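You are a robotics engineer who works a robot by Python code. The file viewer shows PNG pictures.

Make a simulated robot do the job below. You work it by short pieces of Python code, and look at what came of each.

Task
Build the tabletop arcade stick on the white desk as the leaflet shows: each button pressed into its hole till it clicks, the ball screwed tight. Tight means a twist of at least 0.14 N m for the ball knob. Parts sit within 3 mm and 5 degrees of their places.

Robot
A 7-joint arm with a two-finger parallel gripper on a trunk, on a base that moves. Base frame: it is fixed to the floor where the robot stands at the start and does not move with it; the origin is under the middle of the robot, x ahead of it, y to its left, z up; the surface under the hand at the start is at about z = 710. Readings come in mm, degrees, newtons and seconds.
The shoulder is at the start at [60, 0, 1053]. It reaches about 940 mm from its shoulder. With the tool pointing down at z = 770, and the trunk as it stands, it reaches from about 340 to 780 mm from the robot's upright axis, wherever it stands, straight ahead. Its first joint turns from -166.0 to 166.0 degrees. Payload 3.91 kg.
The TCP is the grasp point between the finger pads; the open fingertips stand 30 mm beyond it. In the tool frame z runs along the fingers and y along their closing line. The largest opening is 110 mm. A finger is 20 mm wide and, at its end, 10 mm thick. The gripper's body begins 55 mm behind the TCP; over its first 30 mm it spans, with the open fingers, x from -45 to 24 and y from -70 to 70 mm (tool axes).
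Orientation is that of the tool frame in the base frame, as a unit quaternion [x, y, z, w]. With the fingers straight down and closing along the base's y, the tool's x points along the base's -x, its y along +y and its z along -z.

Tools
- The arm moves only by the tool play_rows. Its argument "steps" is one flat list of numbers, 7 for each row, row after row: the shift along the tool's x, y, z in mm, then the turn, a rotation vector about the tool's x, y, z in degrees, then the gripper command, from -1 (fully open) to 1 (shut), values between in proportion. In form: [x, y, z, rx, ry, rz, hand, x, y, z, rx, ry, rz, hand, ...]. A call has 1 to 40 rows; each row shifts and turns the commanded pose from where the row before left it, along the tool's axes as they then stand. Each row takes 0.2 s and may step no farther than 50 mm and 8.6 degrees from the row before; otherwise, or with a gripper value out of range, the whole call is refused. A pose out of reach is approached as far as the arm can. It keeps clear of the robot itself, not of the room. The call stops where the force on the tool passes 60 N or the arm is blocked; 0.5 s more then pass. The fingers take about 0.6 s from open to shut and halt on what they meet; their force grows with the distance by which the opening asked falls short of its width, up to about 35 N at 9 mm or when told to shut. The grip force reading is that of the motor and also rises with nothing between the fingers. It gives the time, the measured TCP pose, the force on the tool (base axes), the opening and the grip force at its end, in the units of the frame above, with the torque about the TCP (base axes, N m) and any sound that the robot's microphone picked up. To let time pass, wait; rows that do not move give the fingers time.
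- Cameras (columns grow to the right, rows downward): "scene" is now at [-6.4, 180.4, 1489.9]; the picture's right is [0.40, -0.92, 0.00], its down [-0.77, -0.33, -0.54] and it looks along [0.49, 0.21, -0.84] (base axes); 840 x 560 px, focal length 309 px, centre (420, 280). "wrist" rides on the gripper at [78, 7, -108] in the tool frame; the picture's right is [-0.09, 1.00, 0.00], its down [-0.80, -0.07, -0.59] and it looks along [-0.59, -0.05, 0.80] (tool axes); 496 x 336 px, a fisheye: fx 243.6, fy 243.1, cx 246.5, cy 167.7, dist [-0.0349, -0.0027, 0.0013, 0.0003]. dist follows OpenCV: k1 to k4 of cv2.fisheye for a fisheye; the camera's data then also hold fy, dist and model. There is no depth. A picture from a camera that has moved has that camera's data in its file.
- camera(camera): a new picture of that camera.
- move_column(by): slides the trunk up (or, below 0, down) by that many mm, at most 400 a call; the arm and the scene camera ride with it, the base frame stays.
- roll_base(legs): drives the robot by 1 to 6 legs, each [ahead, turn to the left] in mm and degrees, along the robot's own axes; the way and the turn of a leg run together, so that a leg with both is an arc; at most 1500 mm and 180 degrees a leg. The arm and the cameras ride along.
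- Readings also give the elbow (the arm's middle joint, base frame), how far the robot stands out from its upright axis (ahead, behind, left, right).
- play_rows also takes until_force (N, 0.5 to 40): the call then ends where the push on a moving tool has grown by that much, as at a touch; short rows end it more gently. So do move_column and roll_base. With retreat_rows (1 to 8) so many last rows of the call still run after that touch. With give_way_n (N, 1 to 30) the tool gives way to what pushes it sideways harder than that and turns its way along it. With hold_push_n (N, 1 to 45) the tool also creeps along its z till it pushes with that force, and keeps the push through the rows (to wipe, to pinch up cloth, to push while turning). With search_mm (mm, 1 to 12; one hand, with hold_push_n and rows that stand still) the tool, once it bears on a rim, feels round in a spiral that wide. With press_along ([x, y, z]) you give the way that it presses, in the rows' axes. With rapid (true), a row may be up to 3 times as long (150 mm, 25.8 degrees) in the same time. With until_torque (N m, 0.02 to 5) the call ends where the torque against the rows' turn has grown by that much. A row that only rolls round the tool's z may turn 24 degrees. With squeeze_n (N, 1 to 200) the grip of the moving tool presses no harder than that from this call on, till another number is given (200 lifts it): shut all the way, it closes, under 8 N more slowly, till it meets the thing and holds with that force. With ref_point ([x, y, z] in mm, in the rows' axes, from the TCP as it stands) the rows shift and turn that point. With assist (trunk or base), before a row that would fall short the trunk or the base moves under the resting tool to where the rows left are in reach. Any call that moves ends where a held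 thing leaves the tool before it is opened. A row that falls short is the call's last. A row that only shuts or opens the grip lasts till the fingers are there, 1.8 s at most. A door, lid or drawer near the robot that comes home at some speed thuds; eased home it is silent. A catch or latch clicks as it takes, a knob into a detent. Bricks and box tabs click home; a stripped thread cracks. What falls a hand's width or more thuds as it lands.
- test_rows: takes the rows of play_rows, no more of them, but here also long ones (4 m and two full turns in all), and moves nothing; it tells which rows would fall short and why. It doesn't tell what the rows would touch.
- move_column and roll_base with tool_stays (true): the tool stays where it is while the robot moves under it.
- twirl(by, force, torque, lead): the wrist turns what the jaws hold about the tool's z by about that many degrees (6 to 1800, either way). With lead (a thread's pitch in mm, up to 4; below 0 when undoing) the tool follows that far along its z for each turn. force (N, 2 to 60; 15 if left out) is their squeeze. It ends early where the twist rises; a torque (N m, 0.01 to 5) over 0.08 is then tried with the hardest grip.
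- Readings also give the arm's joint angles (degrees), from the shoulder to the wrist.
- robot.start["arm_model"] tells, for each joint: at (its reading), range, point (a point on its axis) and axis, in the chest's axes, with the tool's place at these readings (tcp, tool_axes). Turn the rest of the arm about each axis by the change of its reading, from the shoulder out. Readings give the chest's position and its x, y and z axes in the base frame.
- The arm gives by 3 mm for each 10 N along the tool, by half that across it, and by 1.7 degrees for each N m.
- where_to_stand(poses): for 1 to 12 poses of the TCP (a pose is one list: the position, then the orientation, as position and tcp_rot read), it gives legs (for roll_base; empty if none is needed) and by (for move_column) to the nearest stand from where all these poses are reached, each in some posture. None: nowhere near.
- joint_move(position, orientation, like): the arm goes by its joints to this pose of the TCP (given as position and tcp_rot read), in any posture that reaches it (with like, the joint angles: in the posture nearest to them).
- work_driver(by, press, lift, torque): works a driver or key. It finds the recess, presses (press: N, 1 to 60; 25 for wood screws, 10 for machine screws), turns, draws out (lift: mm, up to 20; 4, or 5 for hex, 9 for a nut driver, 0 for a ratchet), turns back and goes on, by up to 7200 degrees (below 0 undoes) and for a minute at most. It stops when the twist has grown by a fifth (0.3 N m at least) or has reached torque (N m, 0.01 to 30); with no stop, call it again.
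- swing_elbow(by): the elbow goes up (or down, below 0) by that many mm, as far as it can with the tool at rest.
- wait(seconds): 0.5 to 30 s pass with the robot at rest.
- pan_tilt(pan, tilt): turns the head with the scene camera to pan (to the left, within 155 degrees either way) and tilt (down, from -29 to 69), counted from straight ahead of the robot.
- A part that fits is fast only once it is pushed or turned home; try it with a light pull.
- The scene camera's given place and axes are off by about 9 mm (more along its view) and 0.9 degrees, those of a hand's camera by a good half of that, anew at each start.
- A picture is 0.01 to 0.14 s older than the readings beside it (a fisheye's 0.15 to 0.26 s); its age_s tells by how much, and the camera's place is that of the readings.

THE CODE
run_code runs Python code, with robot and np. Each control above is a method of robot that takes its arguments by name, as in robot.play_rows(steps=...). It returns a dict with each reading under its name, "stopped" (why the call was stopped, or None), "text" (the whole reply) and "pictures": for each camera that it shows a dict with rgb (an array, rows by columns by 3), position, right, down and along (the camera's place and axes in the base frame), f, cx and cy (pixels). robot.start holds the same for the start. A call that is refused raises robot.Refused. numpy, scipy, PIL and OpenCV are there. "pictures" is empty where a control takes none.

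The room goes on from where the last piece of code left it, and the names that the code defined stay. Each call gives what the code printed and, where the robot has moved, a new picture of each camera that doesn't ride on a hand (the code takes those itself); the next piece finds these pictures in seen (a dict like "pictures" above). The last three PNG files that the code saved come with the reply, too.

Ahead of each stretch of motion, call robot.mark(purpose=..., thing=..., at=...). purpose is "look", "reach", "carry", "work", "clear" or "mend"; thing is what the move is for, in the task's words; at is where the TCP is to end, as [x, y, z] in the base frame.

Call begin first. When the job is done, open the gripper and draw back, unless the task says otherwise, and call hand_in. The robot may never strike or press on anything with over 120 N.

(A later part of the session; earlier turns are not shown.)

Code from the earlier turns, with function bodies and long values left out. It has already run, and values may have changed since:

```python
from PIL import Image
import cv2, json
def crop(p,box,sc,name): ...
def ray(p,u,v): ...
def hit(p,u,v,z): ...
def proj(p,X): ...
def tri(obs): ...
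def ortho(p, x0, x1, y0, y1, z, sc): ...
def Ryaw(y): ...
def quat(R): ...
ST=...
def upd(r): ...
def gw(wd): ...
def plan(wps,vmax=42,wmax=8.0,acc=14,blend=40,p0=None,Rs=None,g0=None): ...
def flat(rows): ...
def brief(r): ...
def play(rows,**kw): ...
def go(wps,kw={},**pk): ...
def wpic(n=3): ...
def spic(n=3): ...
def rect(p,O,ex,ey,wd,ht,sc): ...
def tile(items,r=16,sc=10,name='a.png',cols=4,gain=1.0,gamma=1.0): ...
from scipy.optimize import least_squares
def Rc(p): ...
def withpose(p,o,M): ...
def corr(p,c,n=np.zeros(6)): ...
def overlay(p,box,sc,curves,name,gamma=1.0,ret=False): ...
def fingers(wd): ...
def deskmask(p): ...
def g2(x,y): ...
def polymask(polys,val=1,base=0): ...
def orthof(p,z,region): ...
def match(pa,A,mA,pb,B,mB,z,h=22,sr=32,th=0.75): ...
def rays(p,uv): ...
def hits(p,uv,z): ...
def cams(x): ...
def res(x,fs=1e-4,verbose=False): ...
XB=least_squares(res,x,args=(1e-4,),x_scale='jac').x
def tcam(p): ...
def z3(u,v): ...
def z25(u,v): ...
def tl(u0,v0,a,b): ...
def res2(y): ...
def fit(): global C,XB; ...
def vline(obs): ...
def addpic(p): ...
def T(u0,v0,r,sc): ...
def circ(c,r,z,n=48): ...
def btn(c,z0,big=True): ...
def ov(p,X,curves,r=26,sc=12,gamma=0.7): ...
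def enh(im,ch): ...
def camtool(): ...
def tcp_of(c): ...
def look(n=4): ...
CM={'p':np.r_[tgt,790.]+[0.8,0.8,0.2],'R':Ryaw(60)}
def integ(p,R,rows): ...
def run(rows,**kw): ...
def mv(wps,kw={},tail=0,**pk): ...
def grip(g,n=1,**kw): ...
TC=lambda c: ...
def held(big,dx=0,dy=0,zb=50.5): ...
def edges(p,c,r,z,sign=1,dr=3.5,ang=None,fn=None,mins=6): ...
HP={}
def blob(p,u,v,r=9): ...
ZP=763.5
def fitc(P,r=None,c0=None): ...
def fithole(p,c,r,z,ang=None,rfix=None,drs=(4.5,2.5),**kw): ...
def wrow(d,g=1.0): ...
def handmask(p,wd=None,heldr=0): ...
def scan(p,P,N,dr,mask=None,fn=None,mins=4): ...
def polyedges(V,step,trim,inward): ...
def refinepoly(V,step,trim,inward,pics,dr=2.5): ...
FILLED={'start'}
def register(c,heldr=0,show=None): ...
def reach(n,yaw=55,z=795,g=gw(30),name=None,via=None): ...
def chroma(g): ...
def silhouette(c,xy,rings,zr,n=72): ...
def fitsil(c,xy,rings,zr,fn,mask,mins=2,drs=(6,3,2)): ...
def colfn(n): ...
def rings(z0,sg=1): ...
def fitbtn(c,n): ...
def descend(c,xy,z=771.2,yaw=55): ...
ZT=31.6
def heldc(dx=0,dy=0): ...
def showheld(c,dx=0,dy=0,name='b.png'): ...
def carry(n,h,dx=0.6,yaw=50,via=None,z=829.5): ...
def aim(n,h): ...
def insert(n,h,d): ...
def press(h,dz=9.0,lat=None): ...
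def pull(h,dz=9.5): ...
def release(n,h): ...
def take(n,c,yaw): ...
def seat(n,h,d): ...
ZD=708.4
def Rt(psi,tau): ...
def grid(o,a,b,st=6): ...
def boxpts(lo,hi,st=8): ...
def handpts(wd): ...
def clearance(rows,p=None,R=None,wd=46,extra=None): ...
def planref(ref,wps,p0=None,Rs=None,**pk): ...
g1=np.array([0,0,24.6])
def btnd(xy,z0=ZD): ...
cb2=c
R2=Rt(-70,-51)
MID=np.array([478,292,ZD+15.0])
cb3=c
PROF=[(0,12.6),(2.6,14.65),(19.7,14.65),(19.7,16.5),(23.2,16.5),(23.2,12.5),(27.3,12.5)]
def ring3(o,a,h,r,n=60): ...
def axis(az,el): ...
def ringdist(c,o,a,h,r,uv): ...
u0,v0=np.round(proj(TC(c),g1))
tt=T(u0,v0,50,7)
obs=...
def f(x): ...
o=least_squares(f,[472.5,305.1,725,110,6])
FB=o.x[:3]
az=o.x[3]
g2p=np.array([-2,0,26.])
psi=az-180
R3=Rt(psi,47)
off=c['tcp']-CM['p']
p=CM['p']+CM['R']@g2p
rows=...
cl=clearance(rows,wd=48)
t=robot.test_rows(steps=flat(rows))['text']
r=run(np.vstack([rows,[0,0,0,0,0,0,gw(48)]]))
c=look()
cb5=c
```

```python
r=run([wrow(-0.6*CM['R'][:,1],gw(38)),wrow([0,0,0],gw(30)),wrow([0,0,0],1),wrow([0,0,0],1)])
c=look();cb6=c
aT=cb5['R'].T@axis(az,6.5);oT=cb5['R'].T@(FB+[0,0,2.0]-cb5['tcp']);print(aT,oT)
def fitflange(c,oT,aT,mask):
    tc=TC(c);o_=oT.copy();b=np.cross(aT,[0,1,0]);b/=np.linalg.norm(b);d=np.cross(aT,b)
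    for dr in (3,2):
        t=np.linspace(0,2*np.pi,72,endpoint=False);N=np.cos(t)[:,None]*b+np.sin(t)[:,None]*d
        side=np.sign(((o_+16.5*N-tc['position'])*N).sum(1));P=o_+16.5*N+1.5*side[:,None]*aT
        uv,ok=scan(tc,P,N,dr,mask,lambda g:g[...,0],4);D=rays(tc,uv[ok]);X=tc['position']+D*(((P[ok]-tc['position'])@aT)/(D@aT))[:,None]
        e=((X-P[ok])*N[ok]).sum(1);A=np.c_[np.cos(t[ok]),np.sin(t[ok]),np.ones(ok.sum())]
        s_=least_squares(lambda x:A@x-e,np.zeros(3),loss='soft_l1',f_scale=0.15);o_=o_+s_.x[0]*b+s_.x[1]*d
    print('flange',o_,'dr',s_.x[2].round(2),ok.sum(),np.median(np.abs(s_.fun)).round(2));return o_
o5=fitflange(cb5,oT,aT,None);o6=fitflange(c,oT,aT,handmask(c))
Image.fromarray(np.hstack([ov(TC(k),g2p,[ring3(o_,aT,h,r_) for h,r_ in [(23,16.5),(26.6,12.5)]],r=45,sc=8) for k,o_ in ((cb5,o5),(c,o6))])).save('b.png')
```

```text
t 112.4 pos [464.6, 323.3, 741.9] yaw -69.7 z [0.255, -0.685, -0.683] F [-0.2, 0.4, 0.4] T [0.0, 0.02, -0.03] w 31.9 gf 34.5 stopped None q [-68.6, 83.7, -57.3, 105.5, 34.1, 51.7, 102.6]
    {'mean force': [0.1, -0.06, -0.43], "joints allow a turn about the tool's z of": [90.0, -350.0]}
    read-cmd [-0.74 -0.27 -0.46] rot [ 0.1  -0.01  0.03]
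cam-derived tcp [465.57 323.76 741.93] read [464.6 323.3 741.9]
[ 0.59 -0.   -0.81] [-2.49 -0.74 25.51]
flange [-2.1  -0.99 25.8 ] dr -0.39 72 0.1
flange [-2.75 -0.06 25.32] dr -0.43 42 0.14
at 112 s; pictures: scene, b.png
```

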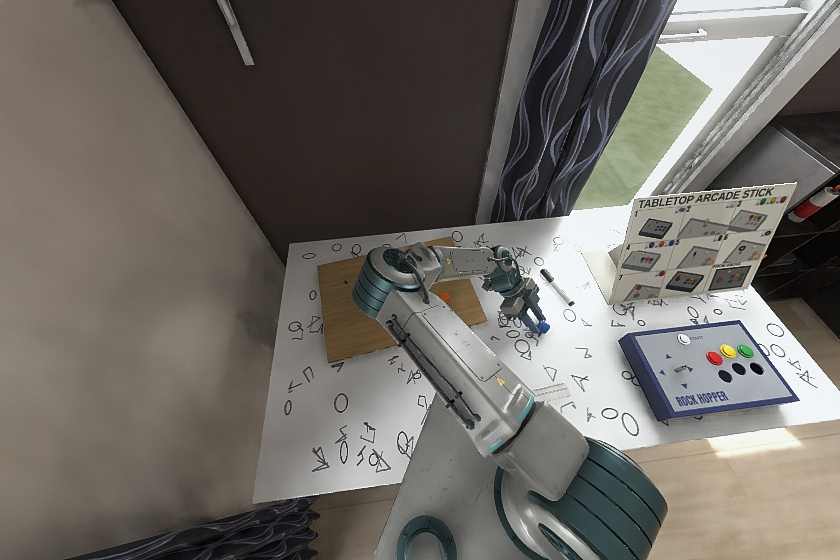

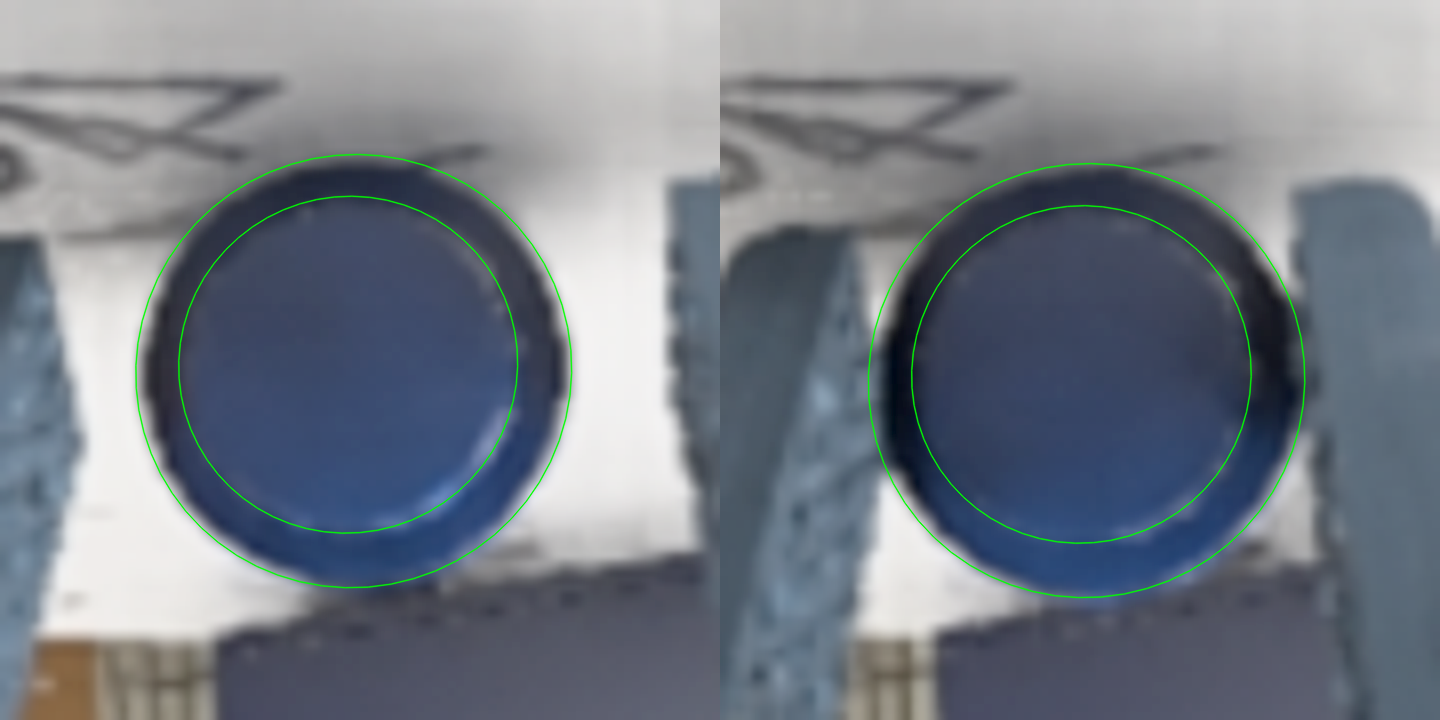

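```python
oT=o6;tau=-np.degrees(np.arctan2(aT[0],-aT[2]));print(tau)
R4=Rt(-85,tau);Hh=np.r_[HP['b1'],ZP]
p=CM['p']+CM['R']@oT
rows=planref(oT,[(p+[0,0,95],Rt(-70,38),1),([610,115,860],Rt(-78,-5),1),(Hh+[0,0,85],R4,1),(Hh+[0,0,30],R4,1)],blend=[55,120,40],acc=10,vmax=38,wmax=6.5)
ex=np.vstack([ring3(oT,aT,h,r_,20) for h,r_ in PROF])
cl=clearance(rows,wd=32,extra=ex);t=robot.test_rows(steps=flat(rows))['text'];print(len(rows),cl,t)
assert 'every row' in t and cl['shaft']>20
robot.mark(purpose='carry',thing='blue button',at=[float(v) for v in Hh+[0,0,12]-R4@oT])
r=run(np.vstack([rows,[0,0,0,0,0,0,1]]));print(r['elbow'])
c=look();cb7=c
q=register(c,18,show='a.png')
o7=fitflange(c,oT,aT,handmask(c))
Image.fromarray(np.hstack([ov(TC(c),g2p,[ring3(o7,aT,h,r_) for h,r_ in [(23,16.5),(26.6,12.5)]],r=45,sc=8),ov(q,q['tcp']+q['R']@g2p,[circ(HP['b1'],15,ZP)],r=45,sc=8)])).save('b.png')
d=Hh-(q['tcp']+q['R']@(o7-21.45*aT));print('to go',d,'axis',np.round(q['R']@aT,3).tolist())
s=spic();cs=corr(s,XB[6:12]);tile([(s,*proj(cs,Hh))],r=40,sc=10,cols=1,name='c.png')
```

```text
-36.383227642775395
20 {'leaflet': 146.8, 'pen': 101.2, 'case': 7.5, 'shaft': 38.5, 'buttons': 13.3, 'desk': 6.6} every row is in reach
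t 116.8 pos [704.8, -49.5, 813.7] yaw -85.0 z [-0.053, 0.589, -0.806] F [-0.5, 0.4, 0.1] T [0.02, -0.01, 0.01] w 31.9 gf 34.3 stopped None q [35.6, 63.6, -32.5, 80.7, 61.3, 79.1, 26.3]
    {"joints allow a turn about the tool's z of": [150.0, -270.0]}
    read-cmd [-1.07  0.15 -1.81] rot [-0.1   0.04  0.05]
[514.0, 24.3, 1193.0]
cam-derived tcp [704.42 -49.75 814.85] read [704.8 -49.5 813.7]
register [ 0.54 -1.22  1.1  -0.02  0.06  0.1 ] n 172 mad 0.2 tcp [705.15 -50.84 815.38]
flange [-3.   -0.19 25.13] dr -0.38 42 0.1
to go [ 0.84  1.59 -8.39] axis [-0.003, 0.002, 1.0]
at 117 s; pictures: scene, a.png, b.png, c.png
```

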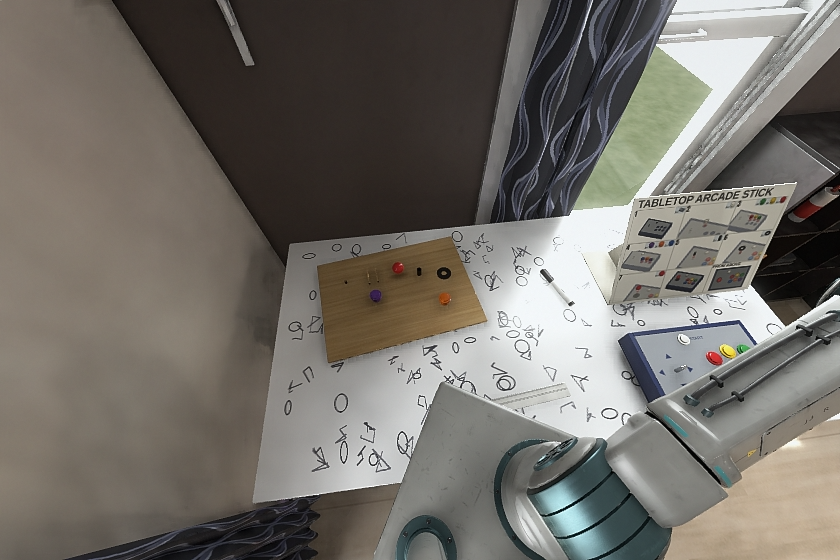

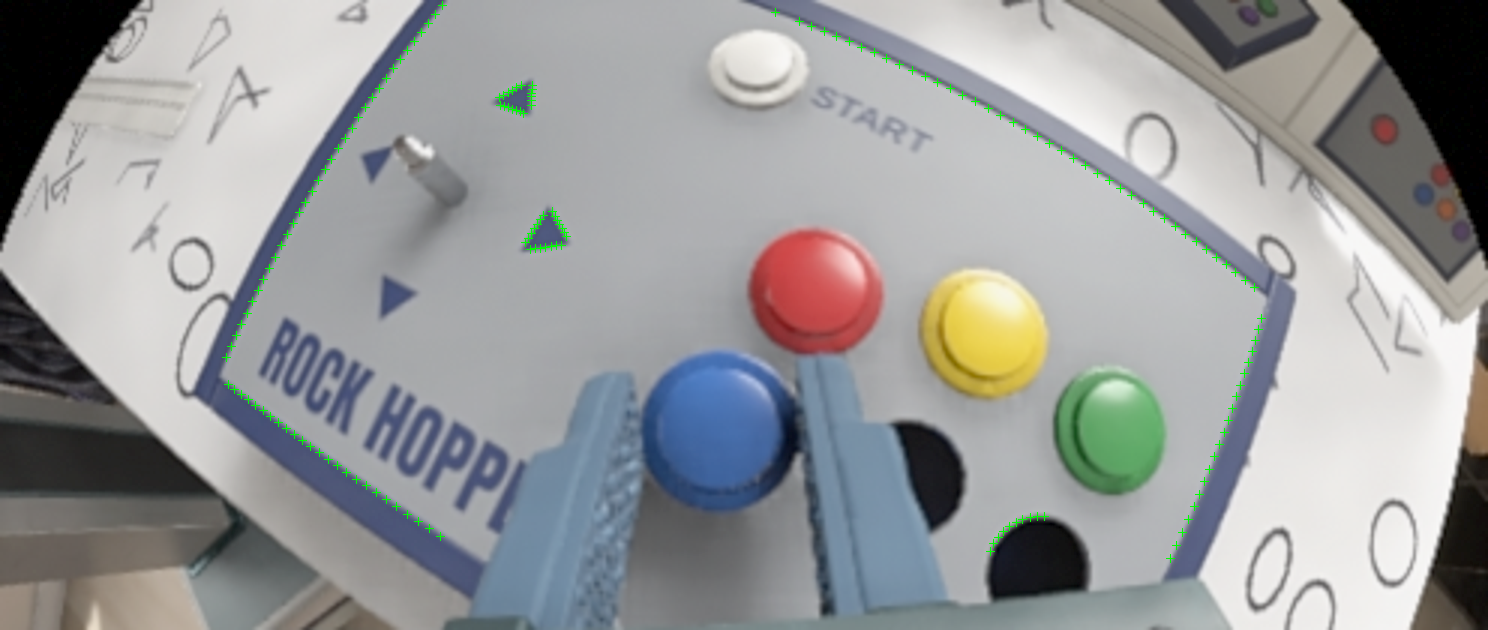

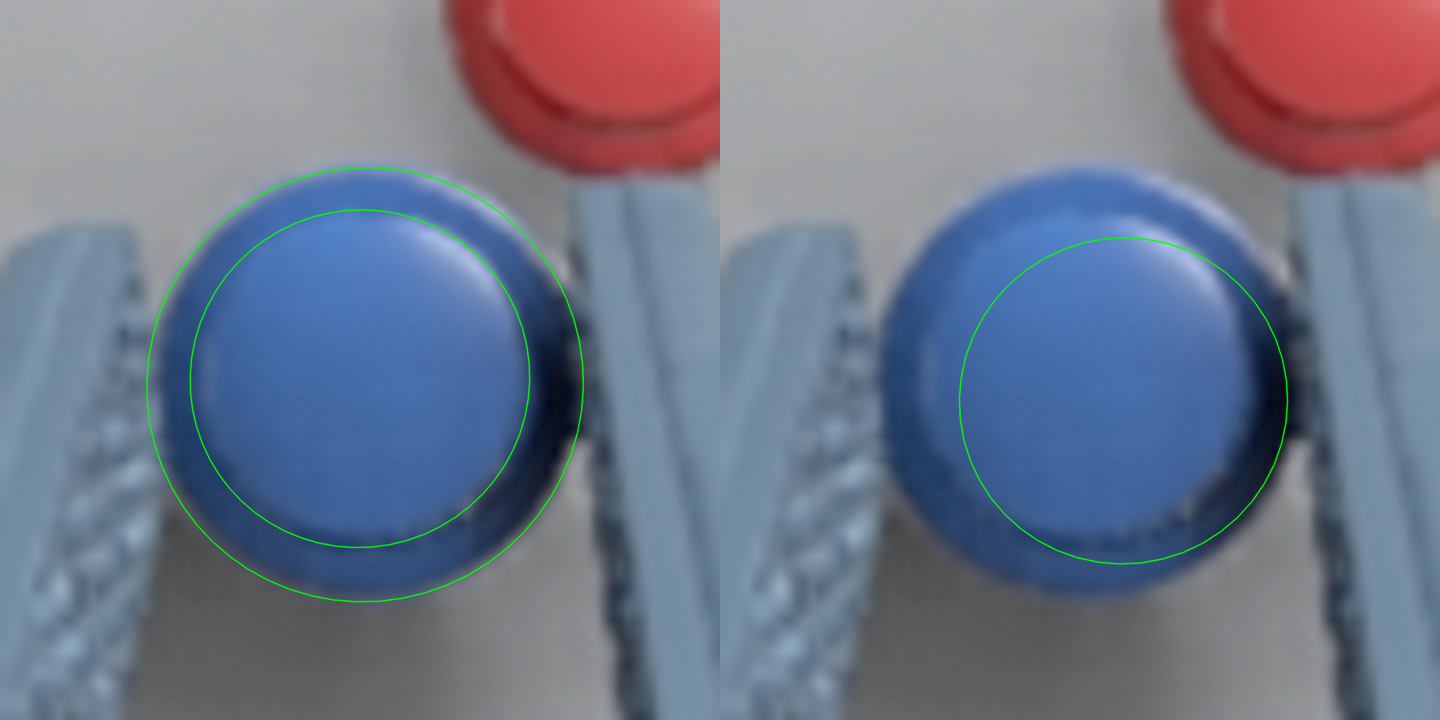

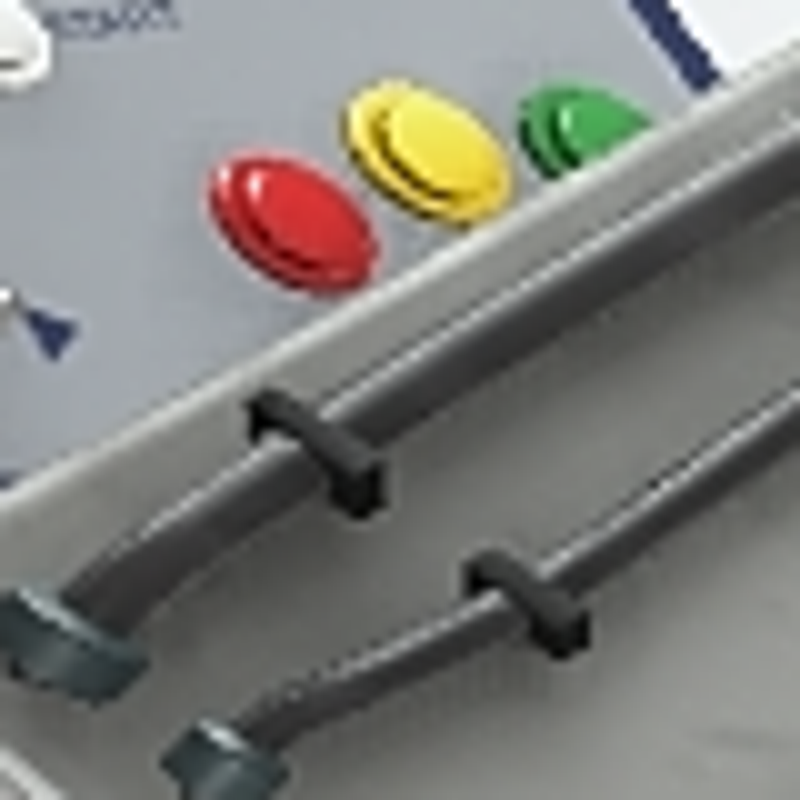

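```python
rows=[wrow([d[0]/2,d[1]/2,-3.2])]*2+[wrow([0,0,-2.4])]*5
r=run(rows,until_force=3)
c=look();q=register(c,18);o8=fitflange(c,oT,aT,handmask(c))
print('foot rel hole',(q['tcp']+q['R']@(o8-21.45*aT))-Hh)
Image.fromarray(np.hstack([ov(TC(c),g2p,[ring3(o8,aT,h,r_) for h,r_ in [(23,16.5),(26.6,12.5)]],r=45,sc=8),ov(q,q['tcp']+q['R']@g2p,[],r=45,sc=8)])).save('b.png')
```

```text
t 118.1 pos [706.7, -48.3, 809.4] yaw -85.1 z [-0.055, 0.587, -0.808] F [-0.2, 0.2, 1.4] T [-0.01, 0.02, 0.01] w 31.9 gf 34.2 stopped stopped in row 4: the force on the tool changed by as much as was asked; the commanded pose now lies on the row's line, as far along as the tool got q [35.7, 64.3, -32.1, 80.2, 61.5, 78.7, 26.5]
    {"joints allow a turn about the tool's z of": [150.0, -270.0], 'stopped in row 4': "the force on the tool changed by as much as was asked; the commanded pose now lies on the row's line, as far along as the tool got"}

    read-cmd [-0.03  0.03  0.42] rot [-0.27  0.19  0.1 ]
cam-derived tcp [706.6  -46.93 808.05] read [706.7 -48.3 809.4]
register [ 0.35 -1.46  0.08 -0.02  0.01  0.1 ] n 170 mad 0.2 tcp [707.01 -49.07 808.8 ]
flange [-3.02 -0.25 25.11] dr -0.42 42 0.13
foot rel hole [0.93 0.07 1.8 ]
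at 118 s; pictures: scene, b.png
```

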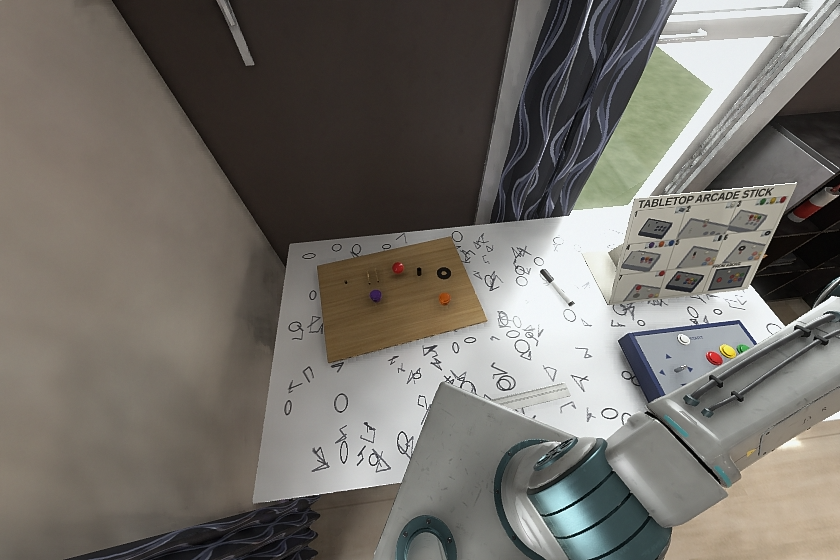

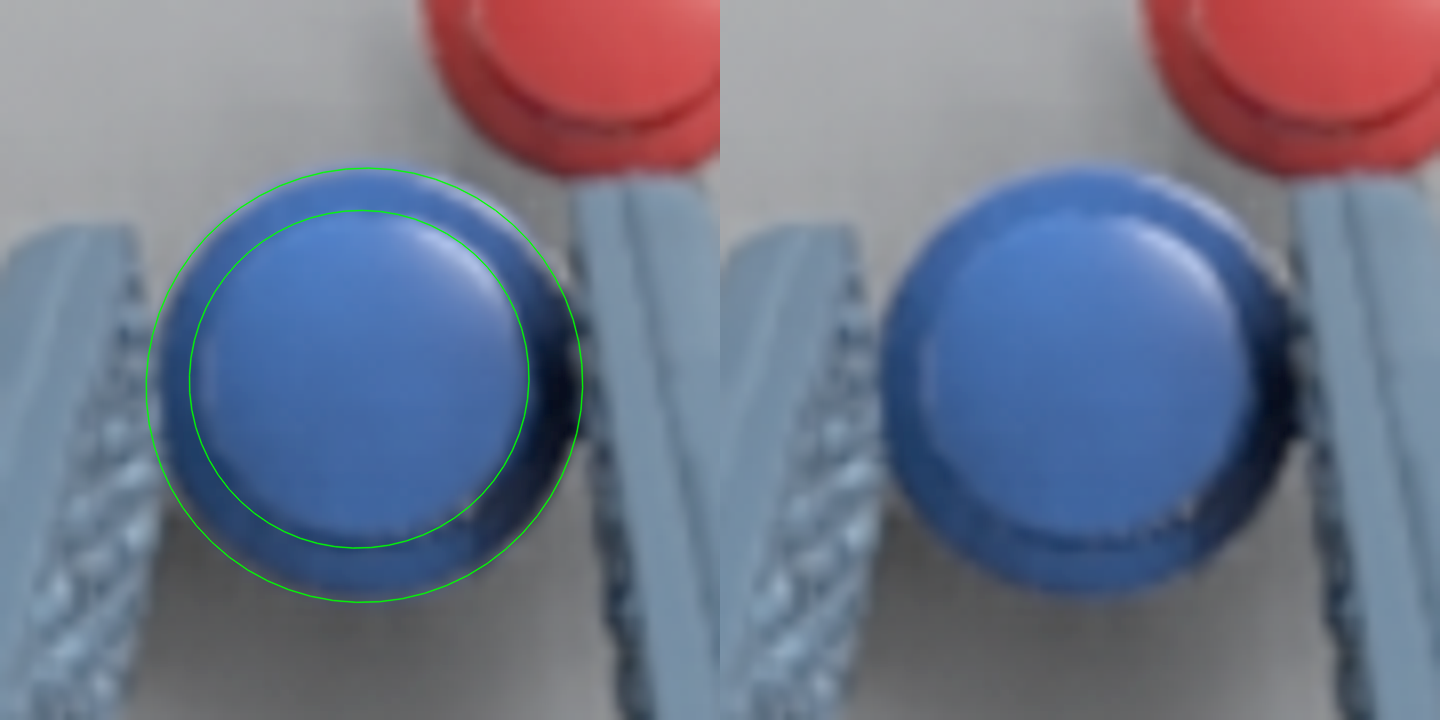

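```python
cb8=c
def face(k,o_,h=26.4,sc=14,r=20):
    tc=TC(k);b=np.cross(aT,[0,1,0]);b/=np.linalg.norm(b);d_=np.array([0,1.,0])
    im=rect(tc,o_+(h-21.45)*aT-r*d_+r*b,d_,-b,2*r,2*r,sc)
    g=im.astype(float).mean(2);g=cv2.GaussianBlur(g,(0,0),2);g=np.clip(128+5*(g-cv2.GaussianBlur(g,(0,0),16)),0,255).astype(np.uint8);g=np.dstack([g]*3).copy()
    for rr in (12.5,16.0): 
        for t in range(0,360,15): cv2.circle(g,(int(r*sc+rr*sc*np.cos(np.radians(t))),int(r*sc+rr*sc*np.sin(np.radians(t)))),1,(255,0,0),-1)
    return g
Image.fromarray(np.vstack([np.hstack([face(cb5,o5),face(cb6,o6)]),np.hstack([face(cb7,o7),face(cb8,o8)])])).save('a.png')
```

```text
at 118 s; pictures: a.png
```

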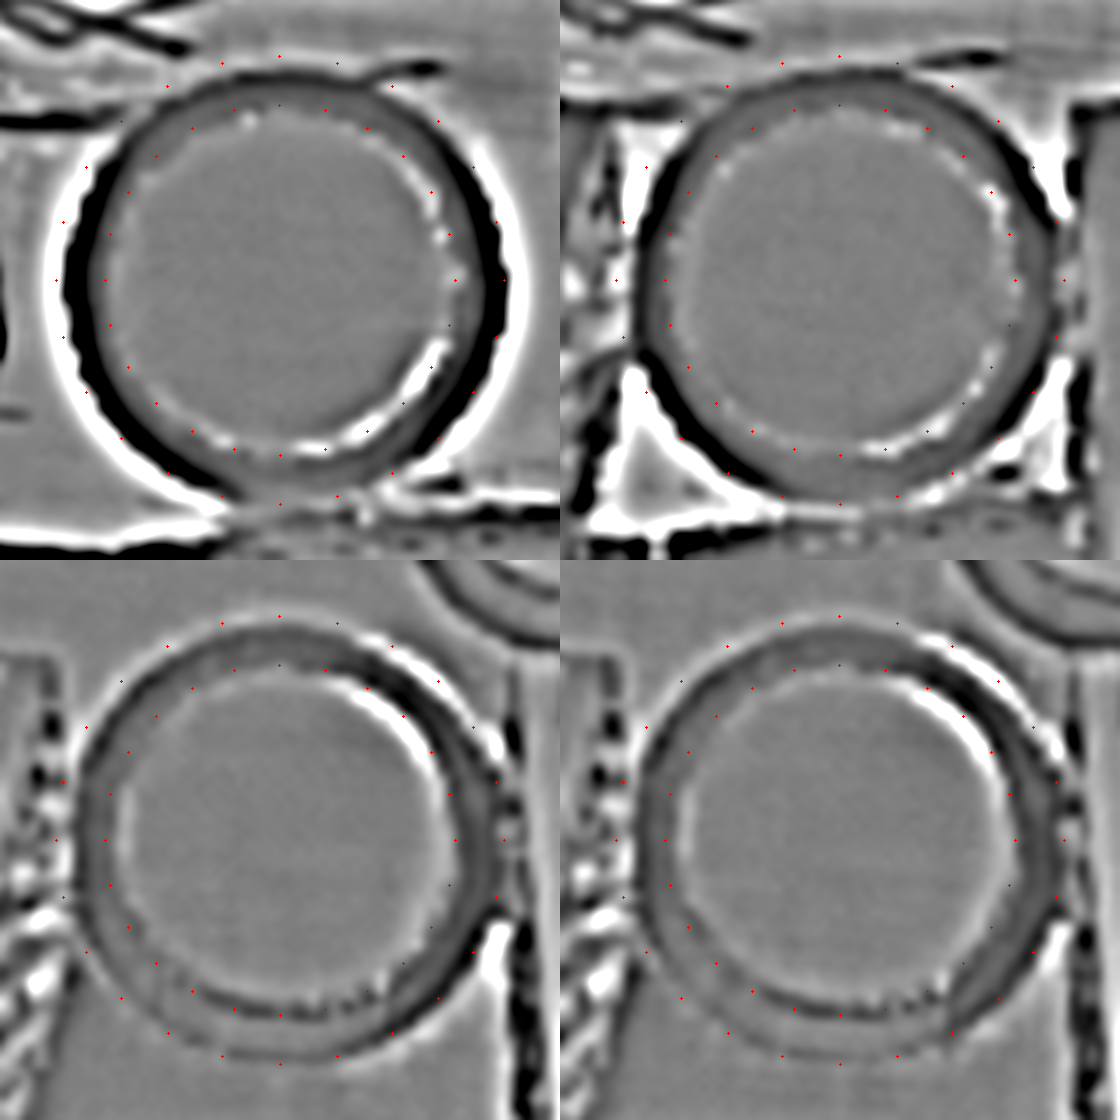

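```python
rows=[wrow([-0.8,0,-1.2]),wrow([0,0,-1.8])]+[wrow([0,0,-2.6])]*3
r=run(rows,until_force=6)
c=look();q=register(c,18);o8=fitflange(c,oT,aT,handmask(c))
print('foot rel hole',(q['tcp']+q['R']@(o8-21.45*aT))-Hh)
Image.fromarray(np.hstack([ov(TC(c),g2p,[ring3(o8,aT,h,r_) for h,r_ in [(23,16.5),(26.6,12.5)]],r=45,sc=8),ov(q,q['tcp']+q['R']@g2p,[],r=45,sc=8)])).save('b.png')
```

```text
t 119.6 pos [706.3, -48.8, 797.5] yaw -85.0 z [-0.053, 0.589, -0.806] F [-0.1, -0.5, -0.1] T [-0.02, -0.02, -0.02] w 31.9 gf 34.6 stopped None q [36.1, 65.5, -31.6, 79.6, 61.9, 78.1, 26.0]
    {"joints allow a turn about the tool's z of": [150.0, -270.0]}
    read-cmd [ 0.37 -0.47 -0.68] rot [-0.1   0.04  0.05]
cam-derived tcp [706.02 -49.17 796.25] read [706.3 -48.8 797.5]
register [ 0.57 -1.02  1.42 -0.02  0.06  0.11] n 166 mad 0.21 tcp [706.73 -50.   798.29]
flange [-3.   -0.27 25.13] dr -0.43 42 0.13
foot rel hole [ 0.67 -0.75 -8.69]
at 120 s; pictures: scene, b.png
```

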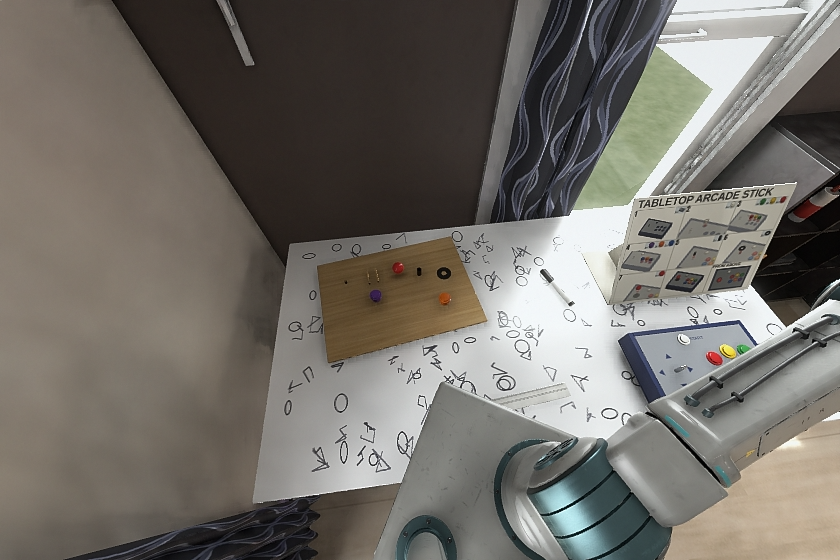

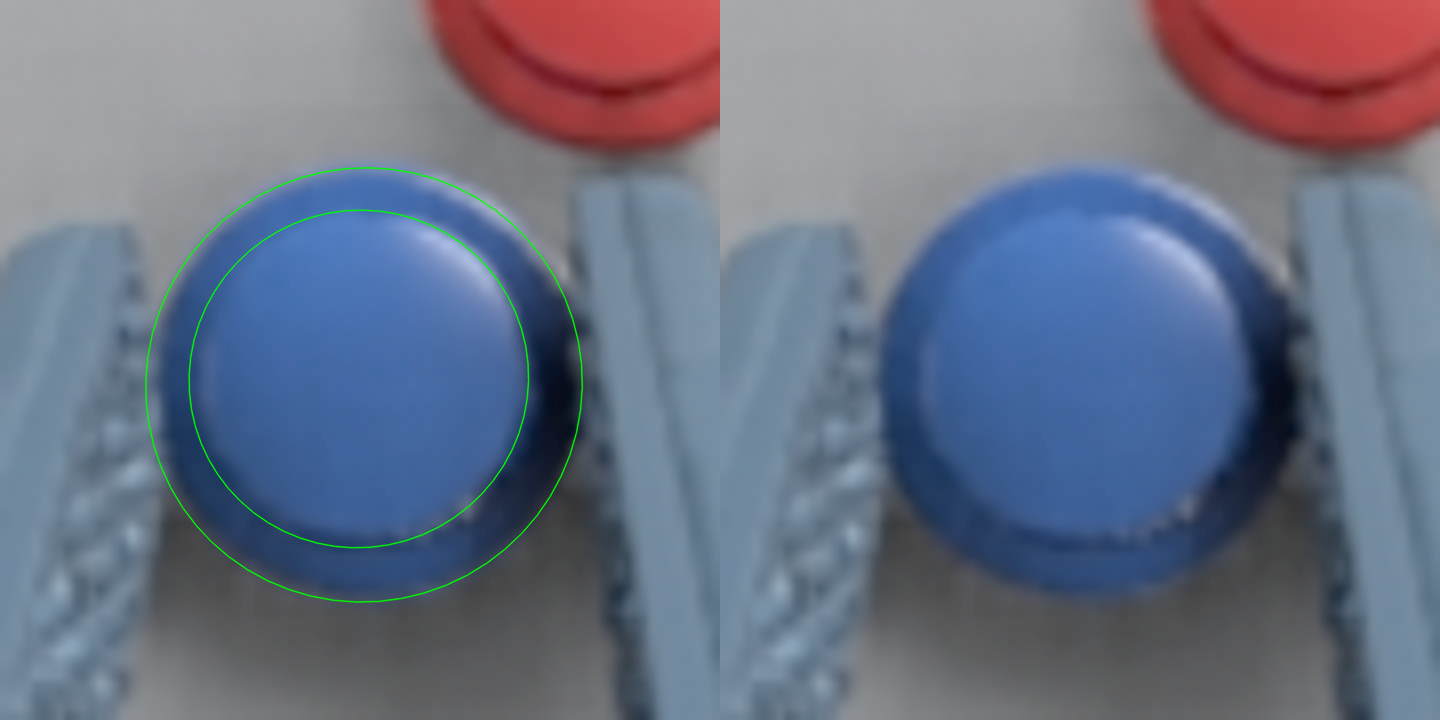

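```python
r=run([wrow([0,0,0],gw(39))])
FILLED.add('b1')
robot.mark(purpose='work',thing='blue button',at=[*map(float,HP['b1']),799.])
tip=np.array([0,0,ZT]);p=CM['p']+CM['R']@tip
rows=planref(tip,[(p+[0,0,16],Rt(-83,-32),gw(39)),(Hh+[0,0.7,21],Ryaw(-55),gw(30))],blend=10,acc=10,wmax=7.5)
print(len(rows),clearance(rows,wd=39))
r=run(np.vstack([rows,[0,0,0,0,0,0,gw(30)]]))
c=look();q=register(c)
Image.fromarray(np.hstack([ov(q,Hh,btn(HP['b1'],ZP-19.5)[1:],r=45,sc=8),ov(q,Hh,[],r=45,sc=8)])).save('b.png');cb9=q
crop(c,(0,0,496,230),3,'a.png')
```

```text
t 120.1 pos [706.4, -48.9, 797.4] yaw -85.0 z [-0.053, 0.589, -0.806] F [-0.2, 0.1, -0.8] T [0.0, -0.01, 0.01] w 38.9 gf 0.1 stopped None q [36.1, 65.5, -31.6, 79.6, 61.9, 78.1, 26.0]
    {'mean force': [0.08, -0.13, 0.08], "joints allow a turn about the tool's z of": [150.0, -270.0]}
    read-cmd [ 0.47 -0.57 -0.78] rot [-0.1   0.04  0.05]
11 {'leaflet': 1000000000.0, 'pen': 1000000000.0, 'case': 5.2, 'shaft': 75.8, 'buttons': 12.1, 'desk': 61.2}
t 122.6 pos [704.7, -36.3, 814.5] yaw -54.9 z [-0.004, -0.003, -1.0] F [0.2, 0.1, 0.5] T [0.01, -0.01, 0.0] w 29.9 gf 0.0 stopped None q [14.7, 57.7, -42.1, 93.9, 48.9, 48.6, 9.6]
    {"joints allow a turn about the tool's z of": [170.0, -260.0]}
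    read-cmd [-0.  -0.1 -1.6] rot [-0.15  0.21  0.13]
cam-derived tcp [705.82 -37.12 814.78] read [704.7 -36.3 814.5]
register [ 0.01  0.22  1.29  0.01  0.17 -0.22] n 105 mad 0.2 tcp [705.27 -36.49 815.93]
at 123 s; pictures: scene, b.png, a.png
```

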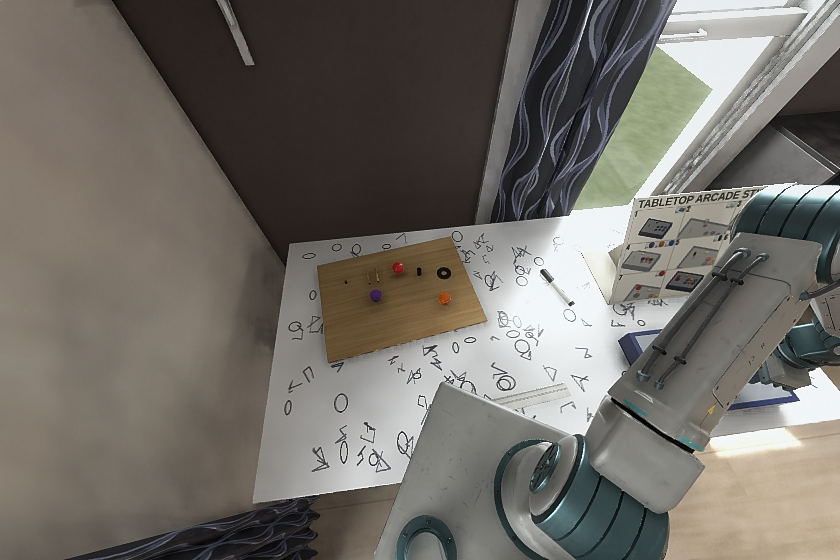

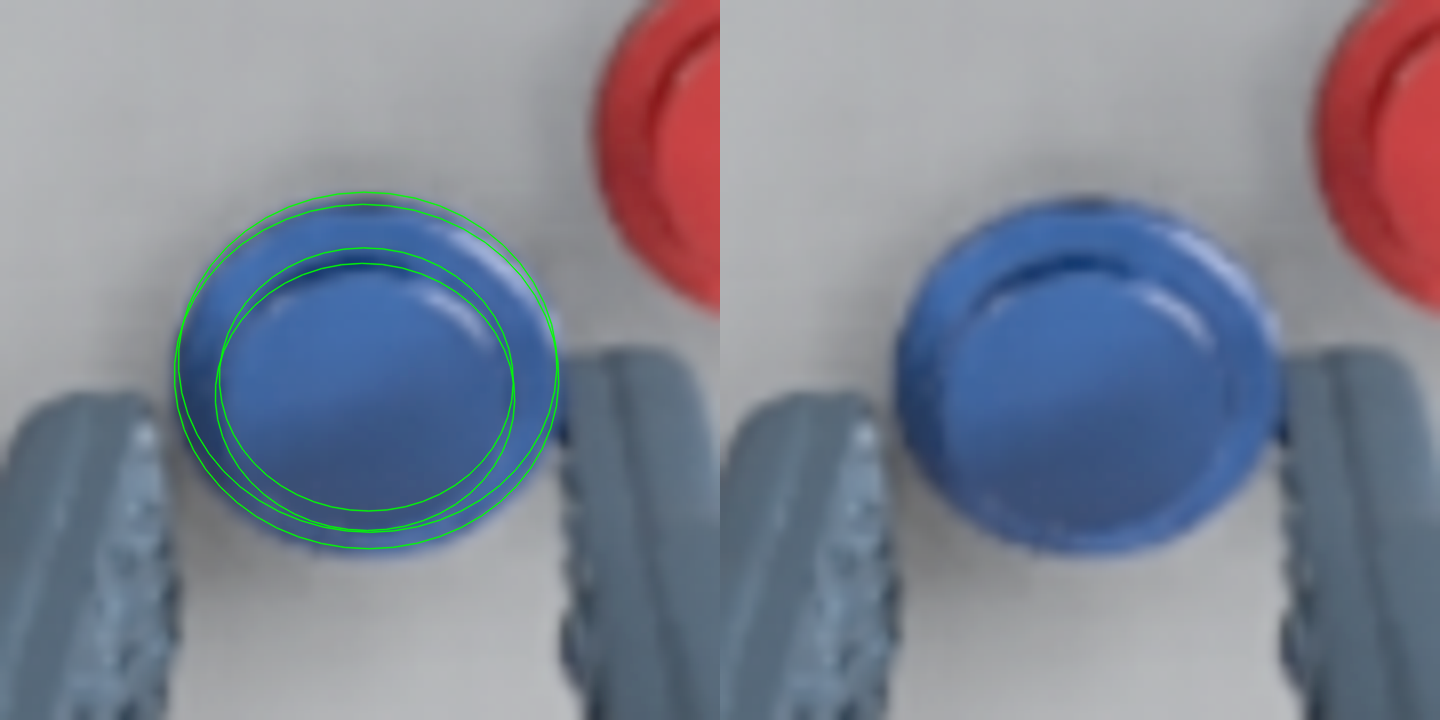

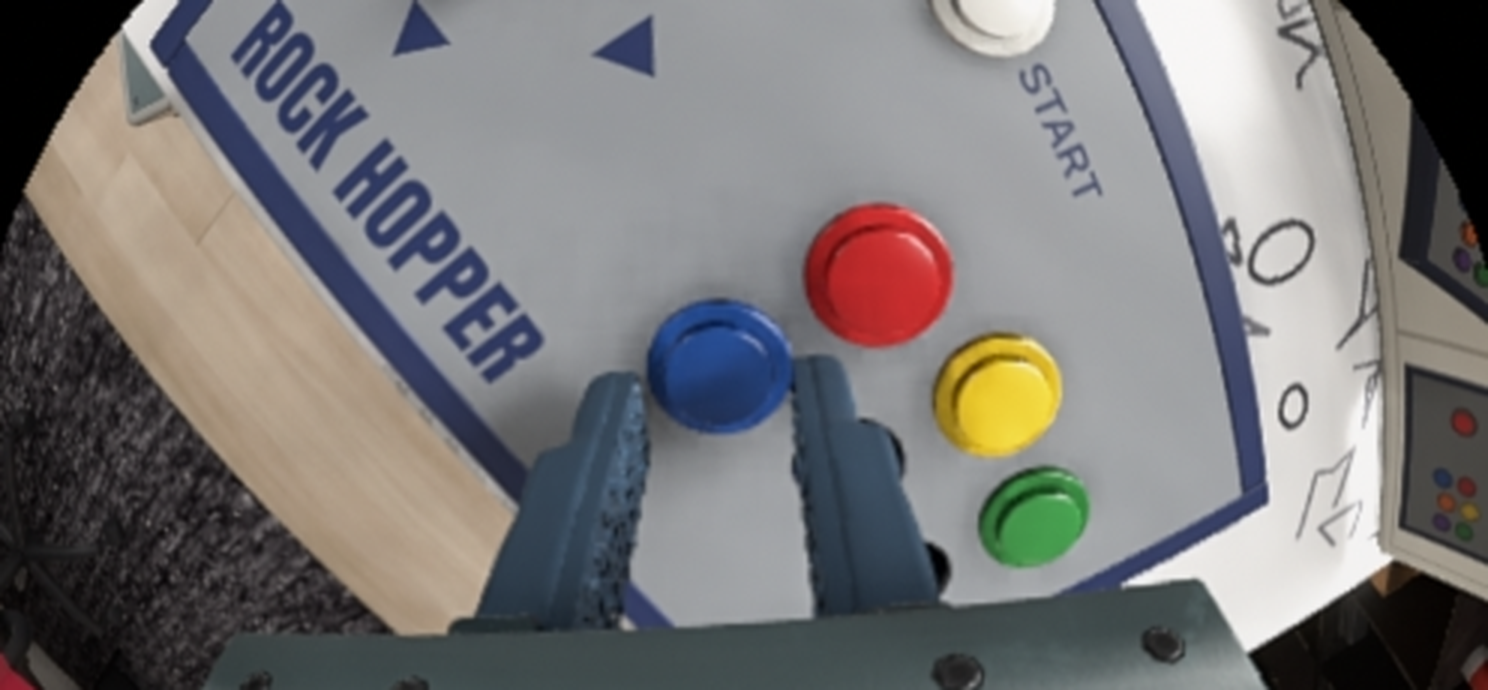

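```python
d=Hh+[0,0,4.2]-(q['tcp']+q['R']@tip);print(d)
r=run([wrow(d*[.5,.5,.3],gw(30)),wrow(d*[.5,.5,.3],gw(30)),wrow(d*[0,0,.25],gw(30)),wrow(d*[0,0,.15],gw(30))],until_force=5)
assert r['position'][2]<801.3
r=grip(1.0)
assert 22<r['width']<24.5
r=press('b1',dz=7.5)
assert 'snap' in str(r.get('heard'))
r,hz=pull('b1',9.0)
```

```text
[ -0.37  -0.35 -16.63]
t 123.9 pos [703.9, -36.1, 799.0] yaw -54.9 z [-0.003, -0.001, -1.0] F [-0.2, 0.4, 2.7] T [0.04, -0.01, 0.05] w 29.5 gf 0.0 stopped None q [15.4, 59.2, -40.9, 93.6, 49.8, 47.3, 9.1]
    {"joints allow a turn about the tool's z of": [170.0, -260.0], 'heard': 'snap'}
    read-cmd [-0.43  0.45 -0.47] rot [-0.05  0.15  0.13]
t 124.4 pos [704.1, -36.0, 799.1] yaw -54.9 z [-0.002, 0.001, -1.0] F [-0.7, -0.3, 1.7] T [0.03, -0.02, 0.05] w 22.8 gf 35.0 stopped None q [15.4, 59.1, -40.9, 93.6, 49.8, 47.3, 9.0]
    {'mean force': [-0.28, -0.2, 1.53], "joints allow a turn about the tool's z of": [170.0, -260.0]}
    read-cmd [-0.23  0.55 -0.37] rot [0.05 0.1  0.13]
t 125.5 pos [704.0, -36.1, 799.1] yaw -54.9 z [-0.002, 0.001, -1.0] F [-2.4, 1.1, 18.7] T [0.03, 0.07, 0.01] w 22.8 gf 35.0 stopped None q [15.6, 59.3, -40.7, 93.4, 49.9, 47.2, 9.1]
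    {"joints allow a turn about the tool's z of": [170.0, -260.0]}
    read-cmd [-0.23  0.5   7.13] rot [0.05 0.1  0.13]
cam-derived tcp [705.48 -36.76 799.39] read [704.  -36.1 799.1]
register [-0.24 -0.37 -0.02 -0.03  0.09  0.03] n 100 mad 0.1 tcp [704.5  -36.79 799.23]
hole in tool [-0.27  0.15 35.73] HEARD None
Traceback (most recent call last):
  File "code59", line 8, in <module>
    assert 'snap' in str(r.get('heard'))
           ^^^^^^^^^^^^^^^^^^^^^^^^^^^^^
AssertionError
at 126 s; pictures: scene
```

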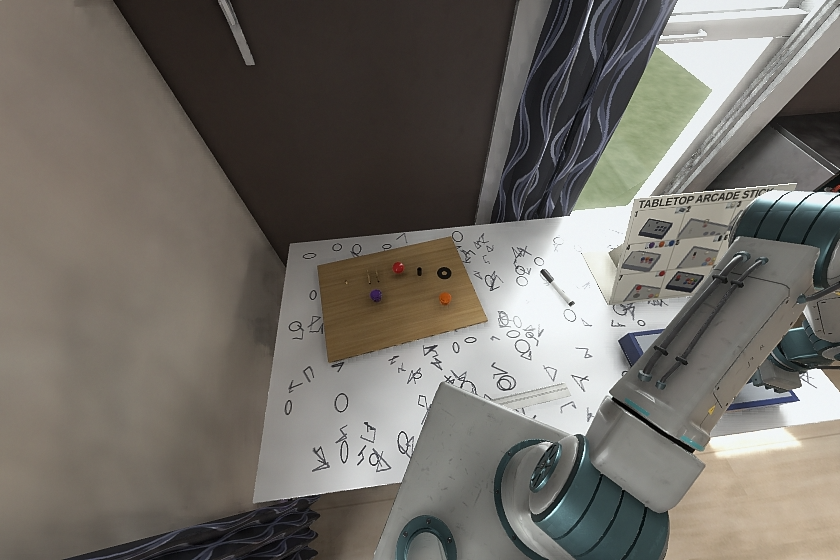

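```python
r,hz=pull('b1',10.3)
```

```text
t 126.4 pos [704.0, -36.0, 799.1] yaw -55.0 z [-0.001, -0.002, -1.0] F [2.4, -2.3, -4.4] T [0.01, -0.11, 0.01] w 22.8 gf 34.9 stopped None q [15.4, 58.9, -40.7, 93.9, 49.7, 47.0, 9.1]
    {"joints allow a turn about the tool's z of": [170.0, -260.0]}
    read-cmd [-0.23  0.6  -3.17] rot [-0.1   0.05 -0.03]
cam-derived tcp [705.44 -36.71 799.43] read [704.  -36.  799.1]
register [-0.22 -0.37 -0.01 -0.02  0.11  0.04] n 100 mad 0.11 tcp [704.5  -36.72 799.26]
pull [2.4, -2.3, -4.4] hole in tool [-0.29  0.16 35.76]
at 126 s; pictures: scene
```

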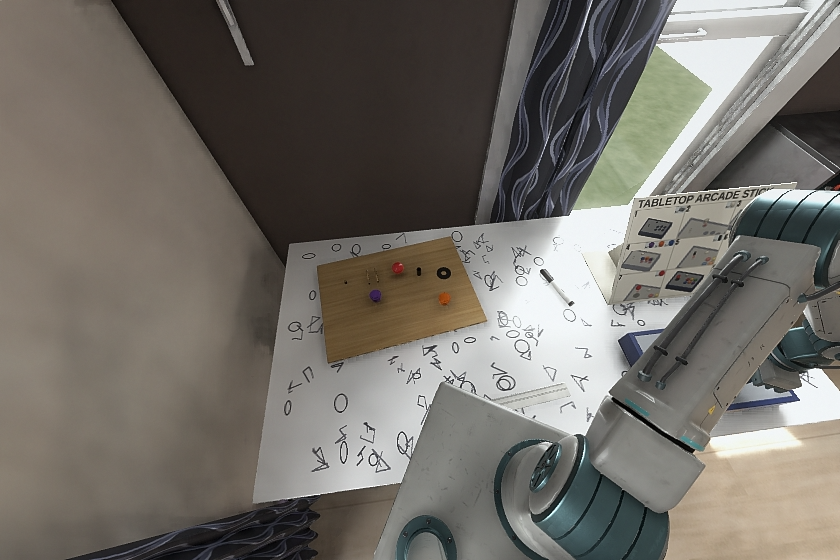

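```python
release('blue','b1')
r=reach('orange',yaw=45,z=791)
c=look();xy=fitbtn(c,'orange');co=c;crop(c,(0,0,496,230),3,'a.png')
```

```text
t 127.4 pos [704.3, -35.4, 800.5] yaw -54.9 z [-0.002, 0.001, -1.0] F [-0.1, -0.9, 0.3] T [-0.02, 0.04, -0.03] w 30.0 gf 0.0 stopped None q [15.4, 58.9, -40.7, 93.9, 49.7, 47.0, 9.1]
    {'mean force': [-0.39, -0.36, 0.46], "joints allow a turn about the tool's z of": [170.0, -260.0]}
    read-cmd [ 0.07  1.2  -1.77] rot [0.05 0.1  0.08]
t 132.4 pos [309.8, 511.0, 790.0] yaw 45.0 z [-0.003, 0.001, -1.0] F [-0.1, 0.0, -0.1] T [-0.01, 0.0, -0.02] w 30.0 gf 0.0 stopped None q [-54.1, 45.9, -18.8, 111.4, 30.4, 27.6, 0.6]
    {"joints allow a turn about the tool's z of": [200.0, -250.0]}
    read-cmd [ 0.22 -0.28 -1.  ] rot [0.06 0.15 0.03]
cam-derived tcp [309.79 511.11 791.01] read [309.8 511.  790. ]
fit [308.95 512.59] dr -0.68 n 58 mad 0.32
orange moved by [-0.64  1.32] in tool [-0.61  1.58 50.21]
at 132 s; pictures: scene, b.png, a.png
```

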